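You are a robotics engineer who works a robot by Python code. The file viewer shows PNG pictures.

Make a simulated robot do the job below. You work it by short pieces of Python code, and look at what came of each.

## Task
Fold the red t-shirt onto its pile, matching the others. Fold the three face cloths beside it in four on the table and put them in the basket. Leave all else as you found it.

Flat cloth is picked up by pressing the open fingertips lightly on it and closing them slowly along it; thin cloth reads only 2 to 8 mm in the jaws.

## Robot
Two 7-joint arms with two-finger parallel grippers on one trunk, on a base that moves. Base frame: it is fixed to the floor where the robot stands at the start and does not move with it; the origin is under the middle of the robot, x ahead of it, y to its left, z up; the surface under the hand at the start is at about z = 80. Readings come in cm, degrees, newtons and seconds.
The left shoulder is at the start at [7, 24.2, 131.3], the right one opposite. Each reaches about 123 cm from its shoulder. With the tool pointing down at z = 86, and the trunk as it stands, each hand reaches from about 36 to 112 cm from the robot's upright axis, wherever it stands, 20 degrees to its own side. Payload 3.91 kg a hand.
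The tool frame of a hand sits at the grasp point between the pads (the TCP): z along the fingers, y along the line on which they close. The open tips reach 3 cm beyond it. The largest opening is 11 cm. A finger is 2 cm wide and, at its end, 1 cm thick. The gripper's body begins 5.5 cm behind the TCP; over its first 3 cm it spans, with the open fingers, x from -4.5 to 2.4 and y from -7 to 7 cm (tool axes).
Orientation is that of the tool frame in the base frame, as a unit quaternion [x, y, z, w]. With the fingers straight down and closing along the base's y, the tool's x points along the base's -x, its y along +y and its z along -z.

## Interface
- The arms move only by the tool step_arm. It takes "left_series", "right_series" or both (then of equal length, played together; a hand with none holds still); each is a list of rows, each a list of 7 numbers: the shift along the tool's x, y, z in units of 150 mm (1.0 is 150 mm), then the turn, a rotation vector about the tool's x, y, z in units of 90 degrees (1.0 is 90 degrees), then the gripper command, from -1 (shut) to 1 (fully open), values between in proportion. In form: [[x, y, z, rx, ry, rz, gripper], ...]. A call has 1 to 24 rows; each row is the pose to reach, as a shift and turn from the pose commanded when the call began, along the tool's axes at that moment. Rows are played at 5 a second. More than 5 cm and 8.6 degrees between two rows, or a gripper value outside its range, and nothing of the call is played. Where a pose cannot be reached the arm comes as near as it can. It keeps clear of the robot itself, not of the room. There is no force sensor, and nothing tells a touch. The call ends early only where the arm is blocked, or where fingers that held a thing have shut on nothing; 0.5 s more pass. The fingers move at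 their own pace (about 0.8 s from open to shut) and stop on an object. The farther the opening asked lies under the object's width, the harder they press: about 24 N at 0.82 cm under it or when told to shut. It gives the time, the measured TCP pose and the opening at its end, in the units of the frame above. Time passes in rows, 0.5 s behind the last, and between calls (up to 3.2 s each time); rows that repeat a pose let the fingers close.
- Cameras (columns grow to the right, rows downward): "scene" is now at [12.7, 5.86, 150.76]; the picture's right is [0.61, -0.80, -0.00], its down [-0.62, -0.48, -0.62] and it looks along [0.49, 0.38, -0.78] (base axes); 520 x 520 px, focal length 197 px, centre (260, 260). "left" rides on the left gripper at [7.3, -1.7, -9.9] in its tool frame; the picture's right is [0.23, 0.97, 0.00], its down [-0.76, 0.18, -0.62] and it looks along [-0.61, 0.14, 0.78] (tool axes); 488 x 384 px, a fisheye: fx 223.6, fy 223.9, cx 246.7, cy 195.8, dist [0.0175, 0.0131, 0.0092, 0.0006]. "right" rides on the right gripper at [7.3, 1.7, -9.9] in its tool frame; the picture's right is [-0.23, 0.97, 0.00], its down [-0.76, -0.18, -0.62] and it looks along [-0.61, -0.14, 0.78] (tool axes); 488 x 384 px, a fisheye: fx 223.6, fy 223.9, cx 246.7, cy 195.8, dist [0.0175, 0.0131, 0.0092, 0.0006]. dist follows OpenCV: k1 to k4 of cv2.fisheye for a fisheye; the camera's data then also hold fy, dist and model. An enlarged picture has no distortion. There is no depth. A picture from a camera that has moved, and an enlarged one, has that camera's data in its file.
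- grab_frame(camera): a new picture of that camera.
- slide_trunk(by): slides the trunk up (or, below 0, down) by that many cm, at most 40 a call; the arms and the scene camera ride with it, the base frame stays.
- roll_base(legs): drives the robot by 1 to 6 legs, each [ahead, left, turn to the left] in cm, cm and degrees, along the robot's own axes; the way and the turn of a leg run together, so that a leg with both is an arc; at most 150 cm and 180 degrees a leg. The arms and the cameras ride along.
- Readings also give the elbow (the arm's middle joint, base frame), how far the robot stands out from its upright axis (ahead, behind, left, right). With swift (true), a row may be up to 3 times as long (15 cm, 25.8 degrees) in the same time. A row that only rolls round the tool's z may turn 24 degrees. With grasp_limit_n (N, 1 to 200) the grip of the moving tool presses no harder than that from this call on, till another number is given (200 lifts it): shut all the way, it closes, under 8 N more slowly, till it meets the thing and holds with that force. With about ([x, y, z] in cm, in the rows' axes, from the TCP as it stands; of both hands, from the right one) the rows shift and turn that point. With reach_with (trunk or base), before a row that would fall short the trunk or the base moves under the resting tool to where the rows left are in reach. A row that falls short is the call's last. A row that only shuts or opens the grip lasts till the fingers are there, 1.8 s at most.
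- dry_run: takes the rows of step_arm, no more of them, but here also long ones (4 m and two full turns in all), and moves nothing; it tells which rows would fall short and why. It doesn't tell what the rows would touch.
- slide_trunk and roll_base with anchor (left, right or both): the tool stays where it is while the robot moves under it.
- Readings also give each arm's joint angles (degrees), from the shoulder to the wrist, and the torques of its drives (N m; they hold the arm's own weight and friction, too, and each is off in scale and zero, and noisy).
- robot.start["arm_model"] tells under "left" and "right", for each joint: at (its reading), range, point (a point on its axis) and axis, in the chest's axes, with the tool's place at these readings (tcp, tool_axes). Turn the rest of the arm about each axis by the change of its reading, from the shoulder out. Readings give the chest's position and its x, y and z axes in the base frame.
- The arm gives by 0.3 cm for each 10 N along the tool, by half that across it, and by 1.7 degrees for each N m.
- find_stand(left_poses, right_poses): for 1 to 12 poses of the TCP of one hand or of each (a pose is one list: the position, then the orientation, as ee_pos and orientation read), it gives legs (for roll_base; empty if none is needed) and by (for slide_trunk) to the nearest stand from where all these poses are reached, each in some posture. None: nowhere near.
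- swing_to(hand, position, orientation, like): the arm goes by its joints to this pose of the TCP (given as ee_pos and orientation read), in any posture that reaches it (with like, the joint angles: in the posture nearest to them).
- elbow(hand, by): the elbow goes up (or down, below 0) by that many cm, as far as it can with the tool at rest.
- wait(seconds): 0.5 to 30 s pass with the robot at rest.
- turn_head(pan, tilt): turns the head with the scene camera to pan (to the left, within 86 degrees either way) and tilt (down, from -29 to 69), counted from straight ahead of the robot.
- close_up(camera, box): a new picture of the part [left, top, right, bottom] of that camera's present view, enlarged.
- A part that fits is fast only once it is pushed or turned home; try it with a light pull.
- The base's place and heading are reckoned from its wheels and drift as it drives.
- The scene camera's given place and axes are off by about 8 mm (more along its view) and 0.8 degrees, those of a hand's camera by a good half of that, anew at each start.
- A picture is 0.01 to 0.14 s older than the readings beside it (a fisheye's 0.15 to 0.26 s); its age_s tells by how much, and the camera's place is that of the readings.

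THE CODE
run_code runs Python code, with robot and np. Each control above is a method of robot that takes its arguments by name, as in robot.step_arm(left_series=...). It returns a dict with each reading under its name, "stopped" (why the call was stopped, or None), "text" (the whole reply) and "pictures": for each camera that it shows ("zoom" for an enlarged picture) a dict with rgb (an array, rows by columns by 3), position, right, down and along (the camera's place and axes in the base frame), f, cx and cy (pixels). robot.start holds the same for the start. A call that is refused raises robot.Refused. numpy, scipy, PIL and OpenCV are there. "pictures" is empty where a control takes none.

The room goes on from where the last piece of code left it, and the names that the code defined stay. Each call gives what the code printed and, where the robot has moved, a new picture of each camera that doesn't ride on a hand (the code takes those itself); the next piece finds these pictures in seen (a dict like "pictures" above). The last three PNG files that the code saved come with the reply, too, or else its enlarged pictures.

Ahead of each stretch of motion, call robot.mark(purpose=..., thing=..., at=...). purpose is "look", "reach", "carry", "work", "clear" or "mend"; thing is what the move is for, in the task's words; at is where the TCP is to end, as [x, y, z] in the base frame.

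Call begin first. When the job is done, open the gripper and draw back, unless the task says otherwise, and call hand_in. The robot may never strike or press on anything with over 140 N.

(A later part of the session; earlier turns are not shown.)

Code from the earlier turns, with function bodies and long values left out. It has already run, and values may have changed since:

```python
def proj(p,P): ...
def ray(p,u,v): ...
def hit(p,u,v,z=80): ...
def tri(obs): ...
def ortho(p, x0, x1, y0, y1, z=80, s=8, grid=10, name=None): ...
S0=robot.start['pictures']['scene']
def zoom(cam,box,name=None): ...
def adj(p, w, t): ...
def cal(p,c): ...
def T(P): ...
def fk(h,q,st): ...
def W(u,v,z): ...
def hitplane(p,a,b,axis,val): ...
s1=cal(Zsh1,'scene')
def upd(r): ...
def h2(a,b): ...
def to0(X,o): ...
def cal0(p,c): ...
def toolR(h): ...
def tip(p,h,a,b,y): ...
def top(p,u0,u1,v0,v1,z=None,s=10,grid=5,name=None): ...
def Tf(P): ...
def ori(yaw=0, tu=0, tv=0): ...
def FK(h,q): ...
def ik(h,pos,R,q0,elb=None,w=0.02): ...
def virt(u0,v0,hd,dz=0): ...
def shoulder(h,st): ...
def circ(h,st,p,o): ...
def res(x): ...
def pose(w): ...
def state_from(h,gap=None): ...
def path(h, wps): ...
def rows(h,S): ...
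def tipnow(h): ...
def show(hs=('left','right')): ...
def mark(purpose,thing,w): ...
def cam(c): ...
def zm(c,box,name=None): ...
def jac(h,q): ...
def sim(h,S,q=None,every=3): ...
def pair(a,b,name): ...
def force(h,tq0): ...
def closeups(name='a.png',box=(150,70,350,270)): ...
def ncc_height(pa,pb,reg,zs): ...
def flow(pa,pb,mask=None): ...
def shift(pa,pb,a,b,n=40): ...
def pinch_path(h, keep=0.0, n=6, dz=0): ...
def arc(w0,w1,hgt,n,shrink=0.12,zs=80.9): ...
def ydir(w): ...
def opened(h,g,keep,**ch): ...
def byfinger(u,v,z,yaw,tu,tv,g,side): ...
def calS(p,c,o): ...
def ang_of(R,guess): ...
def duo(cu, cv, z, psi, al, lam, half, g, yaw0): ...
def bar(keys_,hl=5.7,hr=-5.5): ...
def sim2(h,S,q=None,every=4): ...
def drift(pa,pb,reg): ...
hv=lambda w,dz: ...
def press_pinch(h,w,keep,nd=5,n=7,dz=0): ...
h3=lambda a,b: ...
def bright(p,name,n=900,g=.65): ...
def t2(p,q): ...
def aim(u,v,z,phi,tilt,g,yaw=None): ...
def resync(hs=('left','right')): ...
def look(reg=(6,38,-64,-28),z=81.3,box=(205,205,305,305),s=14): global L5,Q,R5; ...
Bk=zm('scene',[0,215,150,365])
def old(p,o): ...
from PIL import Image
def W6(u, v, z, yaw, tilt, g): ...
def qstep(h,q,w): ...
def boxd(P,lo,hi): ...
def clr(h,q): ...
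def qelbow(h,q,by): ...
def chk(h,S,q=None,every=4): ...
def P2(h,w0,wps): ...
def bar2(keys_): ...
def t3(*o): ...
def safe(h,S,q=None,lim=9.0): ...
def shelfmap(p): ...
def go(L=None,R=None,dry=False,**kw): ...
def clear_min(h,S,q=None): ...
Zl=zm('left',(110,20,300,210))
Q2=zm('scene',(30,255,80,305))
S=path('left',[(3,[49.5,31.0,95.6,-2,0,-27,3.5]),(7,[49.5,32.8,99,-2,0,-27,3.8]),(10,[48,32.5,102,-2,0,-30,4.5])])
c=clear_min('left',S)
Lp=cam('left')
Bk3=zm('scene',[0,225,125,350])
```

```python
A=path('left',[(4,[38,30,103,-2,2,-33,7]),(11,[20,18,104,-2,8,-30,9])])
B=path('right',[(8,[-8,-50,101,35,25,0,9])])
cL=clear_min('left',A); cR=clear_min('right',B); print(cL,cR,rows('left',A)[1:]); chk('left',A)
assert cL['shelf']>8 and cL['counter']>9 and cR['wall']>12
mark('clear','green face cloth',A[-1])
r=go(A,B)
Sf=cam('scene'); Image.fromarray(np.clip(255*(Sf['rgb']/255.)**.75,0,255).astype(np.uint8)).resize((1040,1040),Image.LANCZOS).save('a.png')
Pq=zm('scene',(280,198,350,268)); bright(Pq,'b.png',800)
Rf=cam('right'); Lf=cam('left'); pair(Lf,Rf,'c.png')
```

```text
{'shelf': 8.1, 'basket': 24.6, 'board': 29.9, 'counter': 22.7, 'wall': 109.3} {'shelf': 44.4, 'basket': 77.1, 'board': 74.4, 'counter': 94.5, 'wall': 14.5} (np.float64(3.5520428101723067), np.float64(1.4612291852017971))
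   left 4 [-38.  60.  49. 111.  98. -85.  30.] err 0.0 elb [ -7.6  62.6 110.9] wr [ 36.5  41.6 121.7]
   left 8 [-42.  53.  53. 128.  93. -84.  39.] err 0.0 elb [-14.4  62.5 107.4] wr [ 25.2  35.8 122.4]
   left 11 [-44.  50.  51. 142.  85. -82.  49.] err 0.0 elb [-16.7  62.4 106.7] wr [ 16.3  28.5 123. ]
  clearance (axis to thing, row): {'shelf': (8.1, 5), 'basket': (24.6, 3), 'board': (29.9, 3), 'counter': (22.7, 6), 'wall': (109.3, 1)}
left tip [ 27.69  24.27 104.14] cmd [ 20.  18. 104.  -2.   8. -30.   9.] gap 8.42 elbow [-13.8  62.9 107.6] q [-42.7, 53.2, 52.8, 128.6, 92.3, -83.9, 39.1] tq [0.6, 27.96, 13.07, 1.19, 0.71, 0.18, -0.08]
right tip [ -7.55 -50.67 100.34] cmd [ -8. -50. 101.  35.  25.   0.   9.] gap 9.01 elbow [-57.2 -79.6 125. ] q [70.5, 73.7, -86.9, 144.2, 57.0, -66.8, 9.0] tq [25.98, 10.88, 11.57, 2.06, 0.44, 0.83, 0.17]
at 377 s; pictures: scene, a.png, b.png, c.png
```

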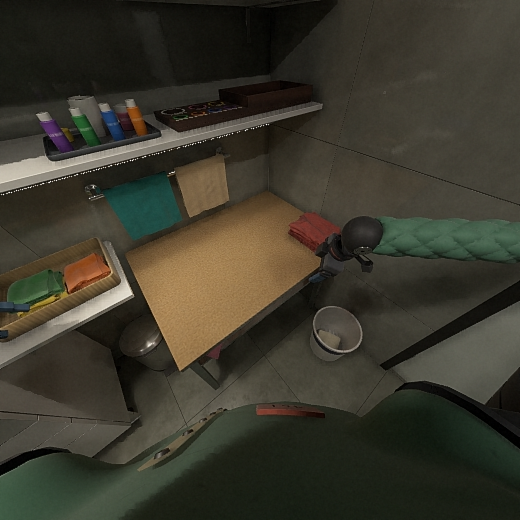

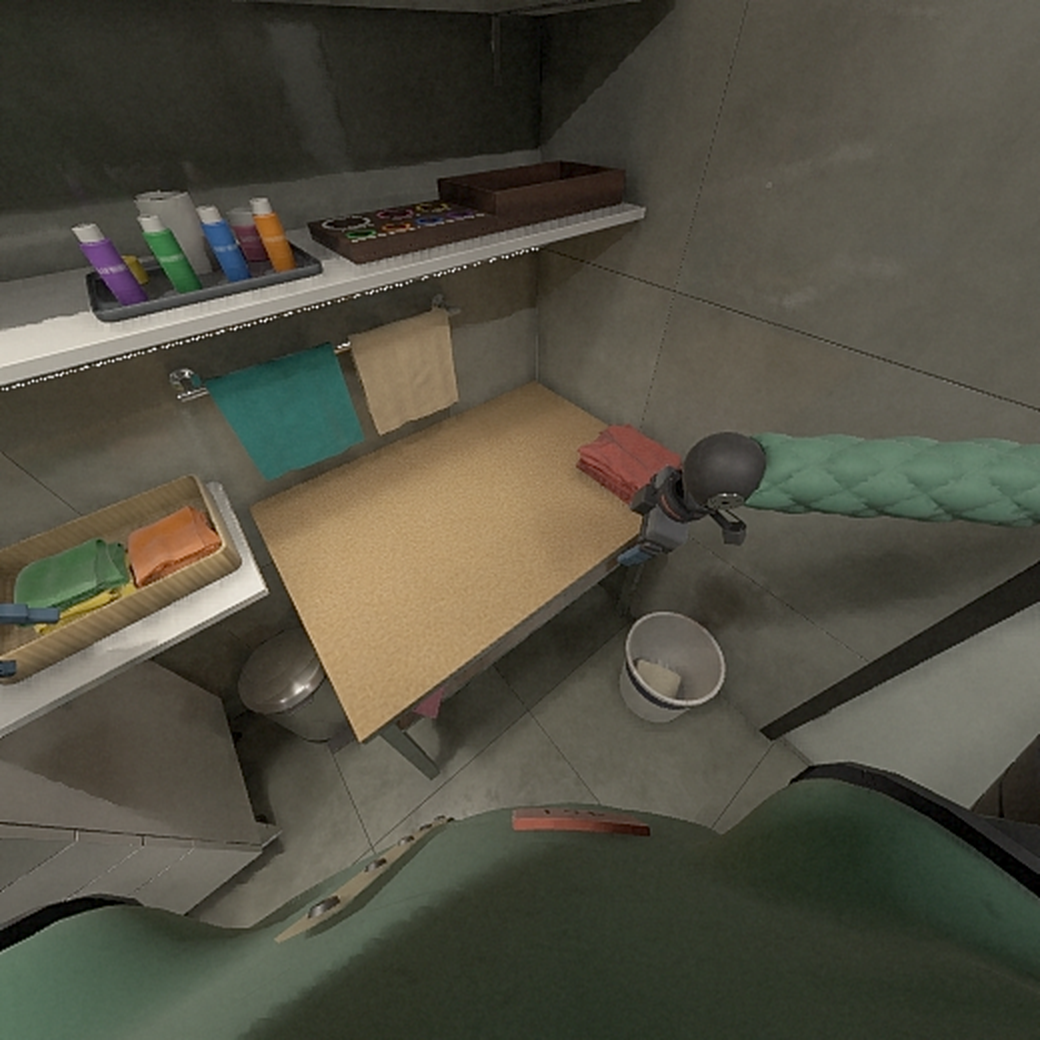

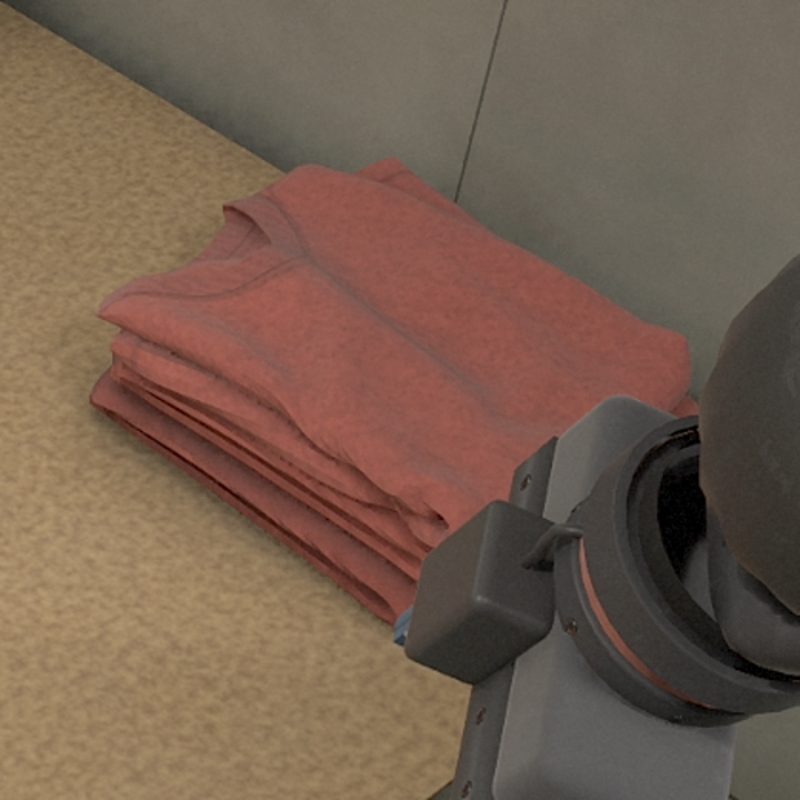

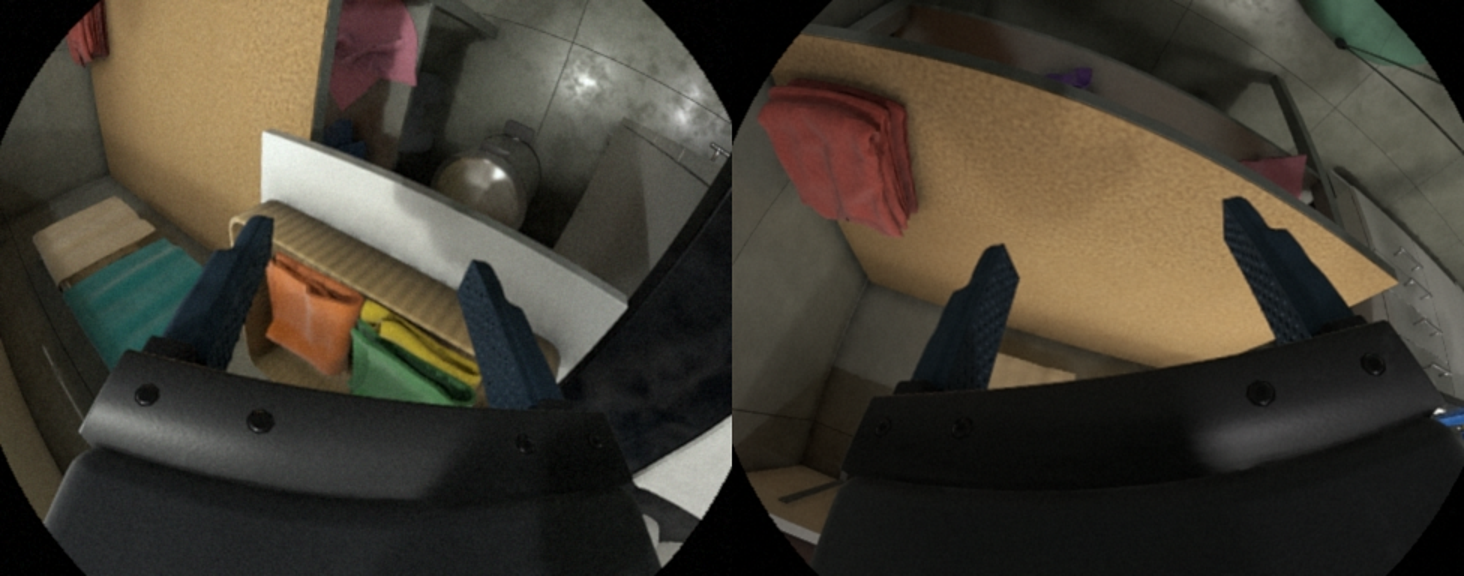

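```python
print(r['text'][:1500]); resync()
def ov(p,z): return top(p,20,72,-4,84,z=z,s=7,grid=10)
Image.fromarray(np.vstack([np.hstack([ov(s1,90.5),ov(S0,90.5)]),np.hstack([ov(Lp,90.5),ov(Lf,90.5)])])).save('a.png')
Image.fromarray(np.hstack([top(p,30,70,-2,44,z=96.2,s=12,grid=2) for p in (Bk,Bk3)])).save('b.png')
Zp2=zm('right',(0,30,150,180)); bright(Zp2,'c.png',800)
```

```text
clock: 377.2
left_ee_pos: [46.48, 105.91, 106.08]
left_orientation: [-0.174, 0.945, -0.26, 0.1]
left_finger_gap: 8.42
left_joint angles: [-42.7, 53.2, 52.8, 128.6, 92.3, -83.9, 39.1]
left_joint torques: [0.6, 27.96, 13.07, 1.19, 0.71, 0.18, -0.08]
left_elbow: [-6.1, 124.2, 107.6]
right_ee_pos: [43.06, 21.73, 102.43]
right_orientation: [-0.474, 0.855, -0.022, 0.212]
right_finger_gap: 9.01
right_joint angles: [70.5, 73.7, -86.9, 144.2, 57.0, -66.8, 9.0]
right_joint torques: [25.98, 10.88, 11.57, 2.06, 0.44, 0.83, 0.17]
right_elbow: [9.5, -23.9, 125.0]
right hand out of reach, approached as far as the arm can: row 8 (row 8: joint 4 at its end (1 is at the shoulder); short by 1.0 cm and 0.0 degrees)
left joints allow a turn about the tool's z of: [210.0, -130.0]
right joints allow a turn about the tool's z of: [170.0, -180.0]
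trunk travel left (down, up): [-75.7, 18.3]
robot x, y, heading: [-4.36, 53.86, -8.2]
stands out: [58.0, 27.0, 78.0, 83.0]
chest position: [-3.86, 53.95, 131.04]
chest axes: [[0.9899, -0.1415, -0.0036], [0.1415, 0.9899, -0.0007], [0.0037, 0.0002, 1.0]]
head pan, tilt: [-8.0, 48.0]
at 377 s; pictures: a.png, b.png, c.png
```

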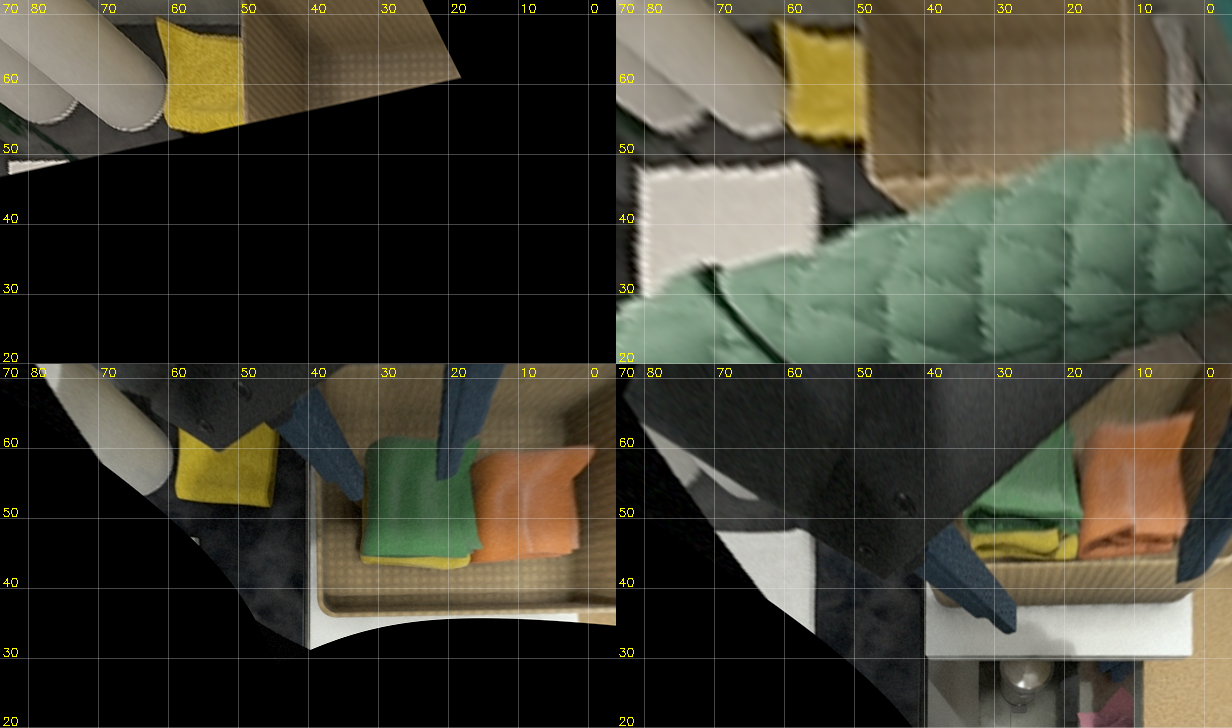

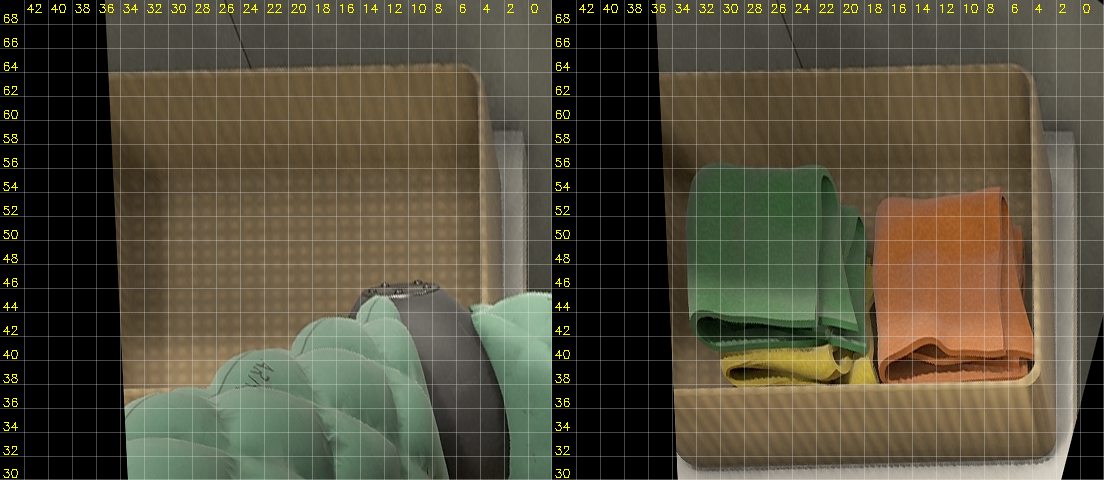

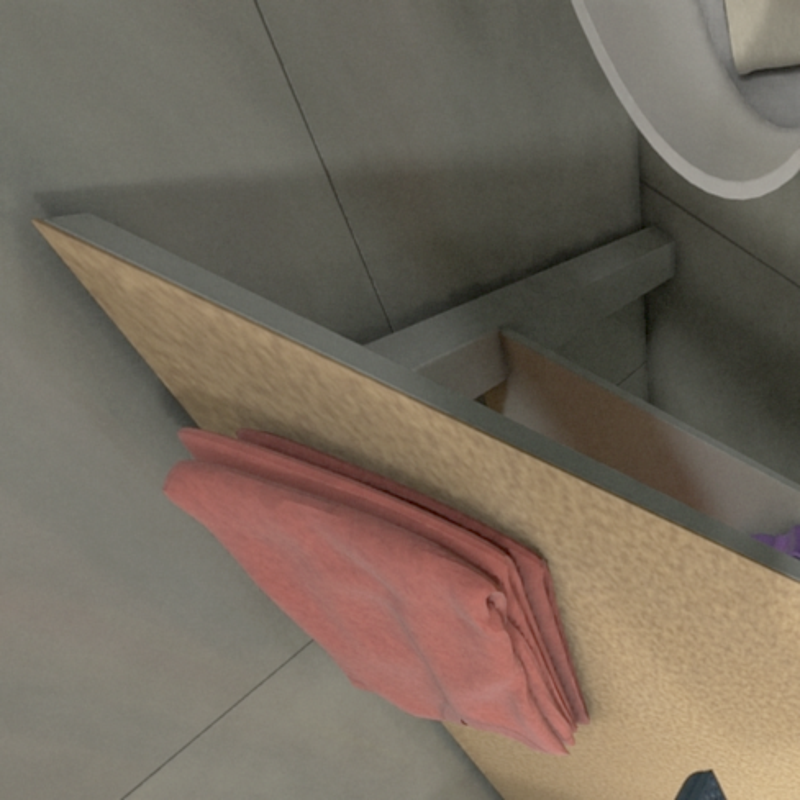

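Request:
hand_in()

```text
Handed in.
```

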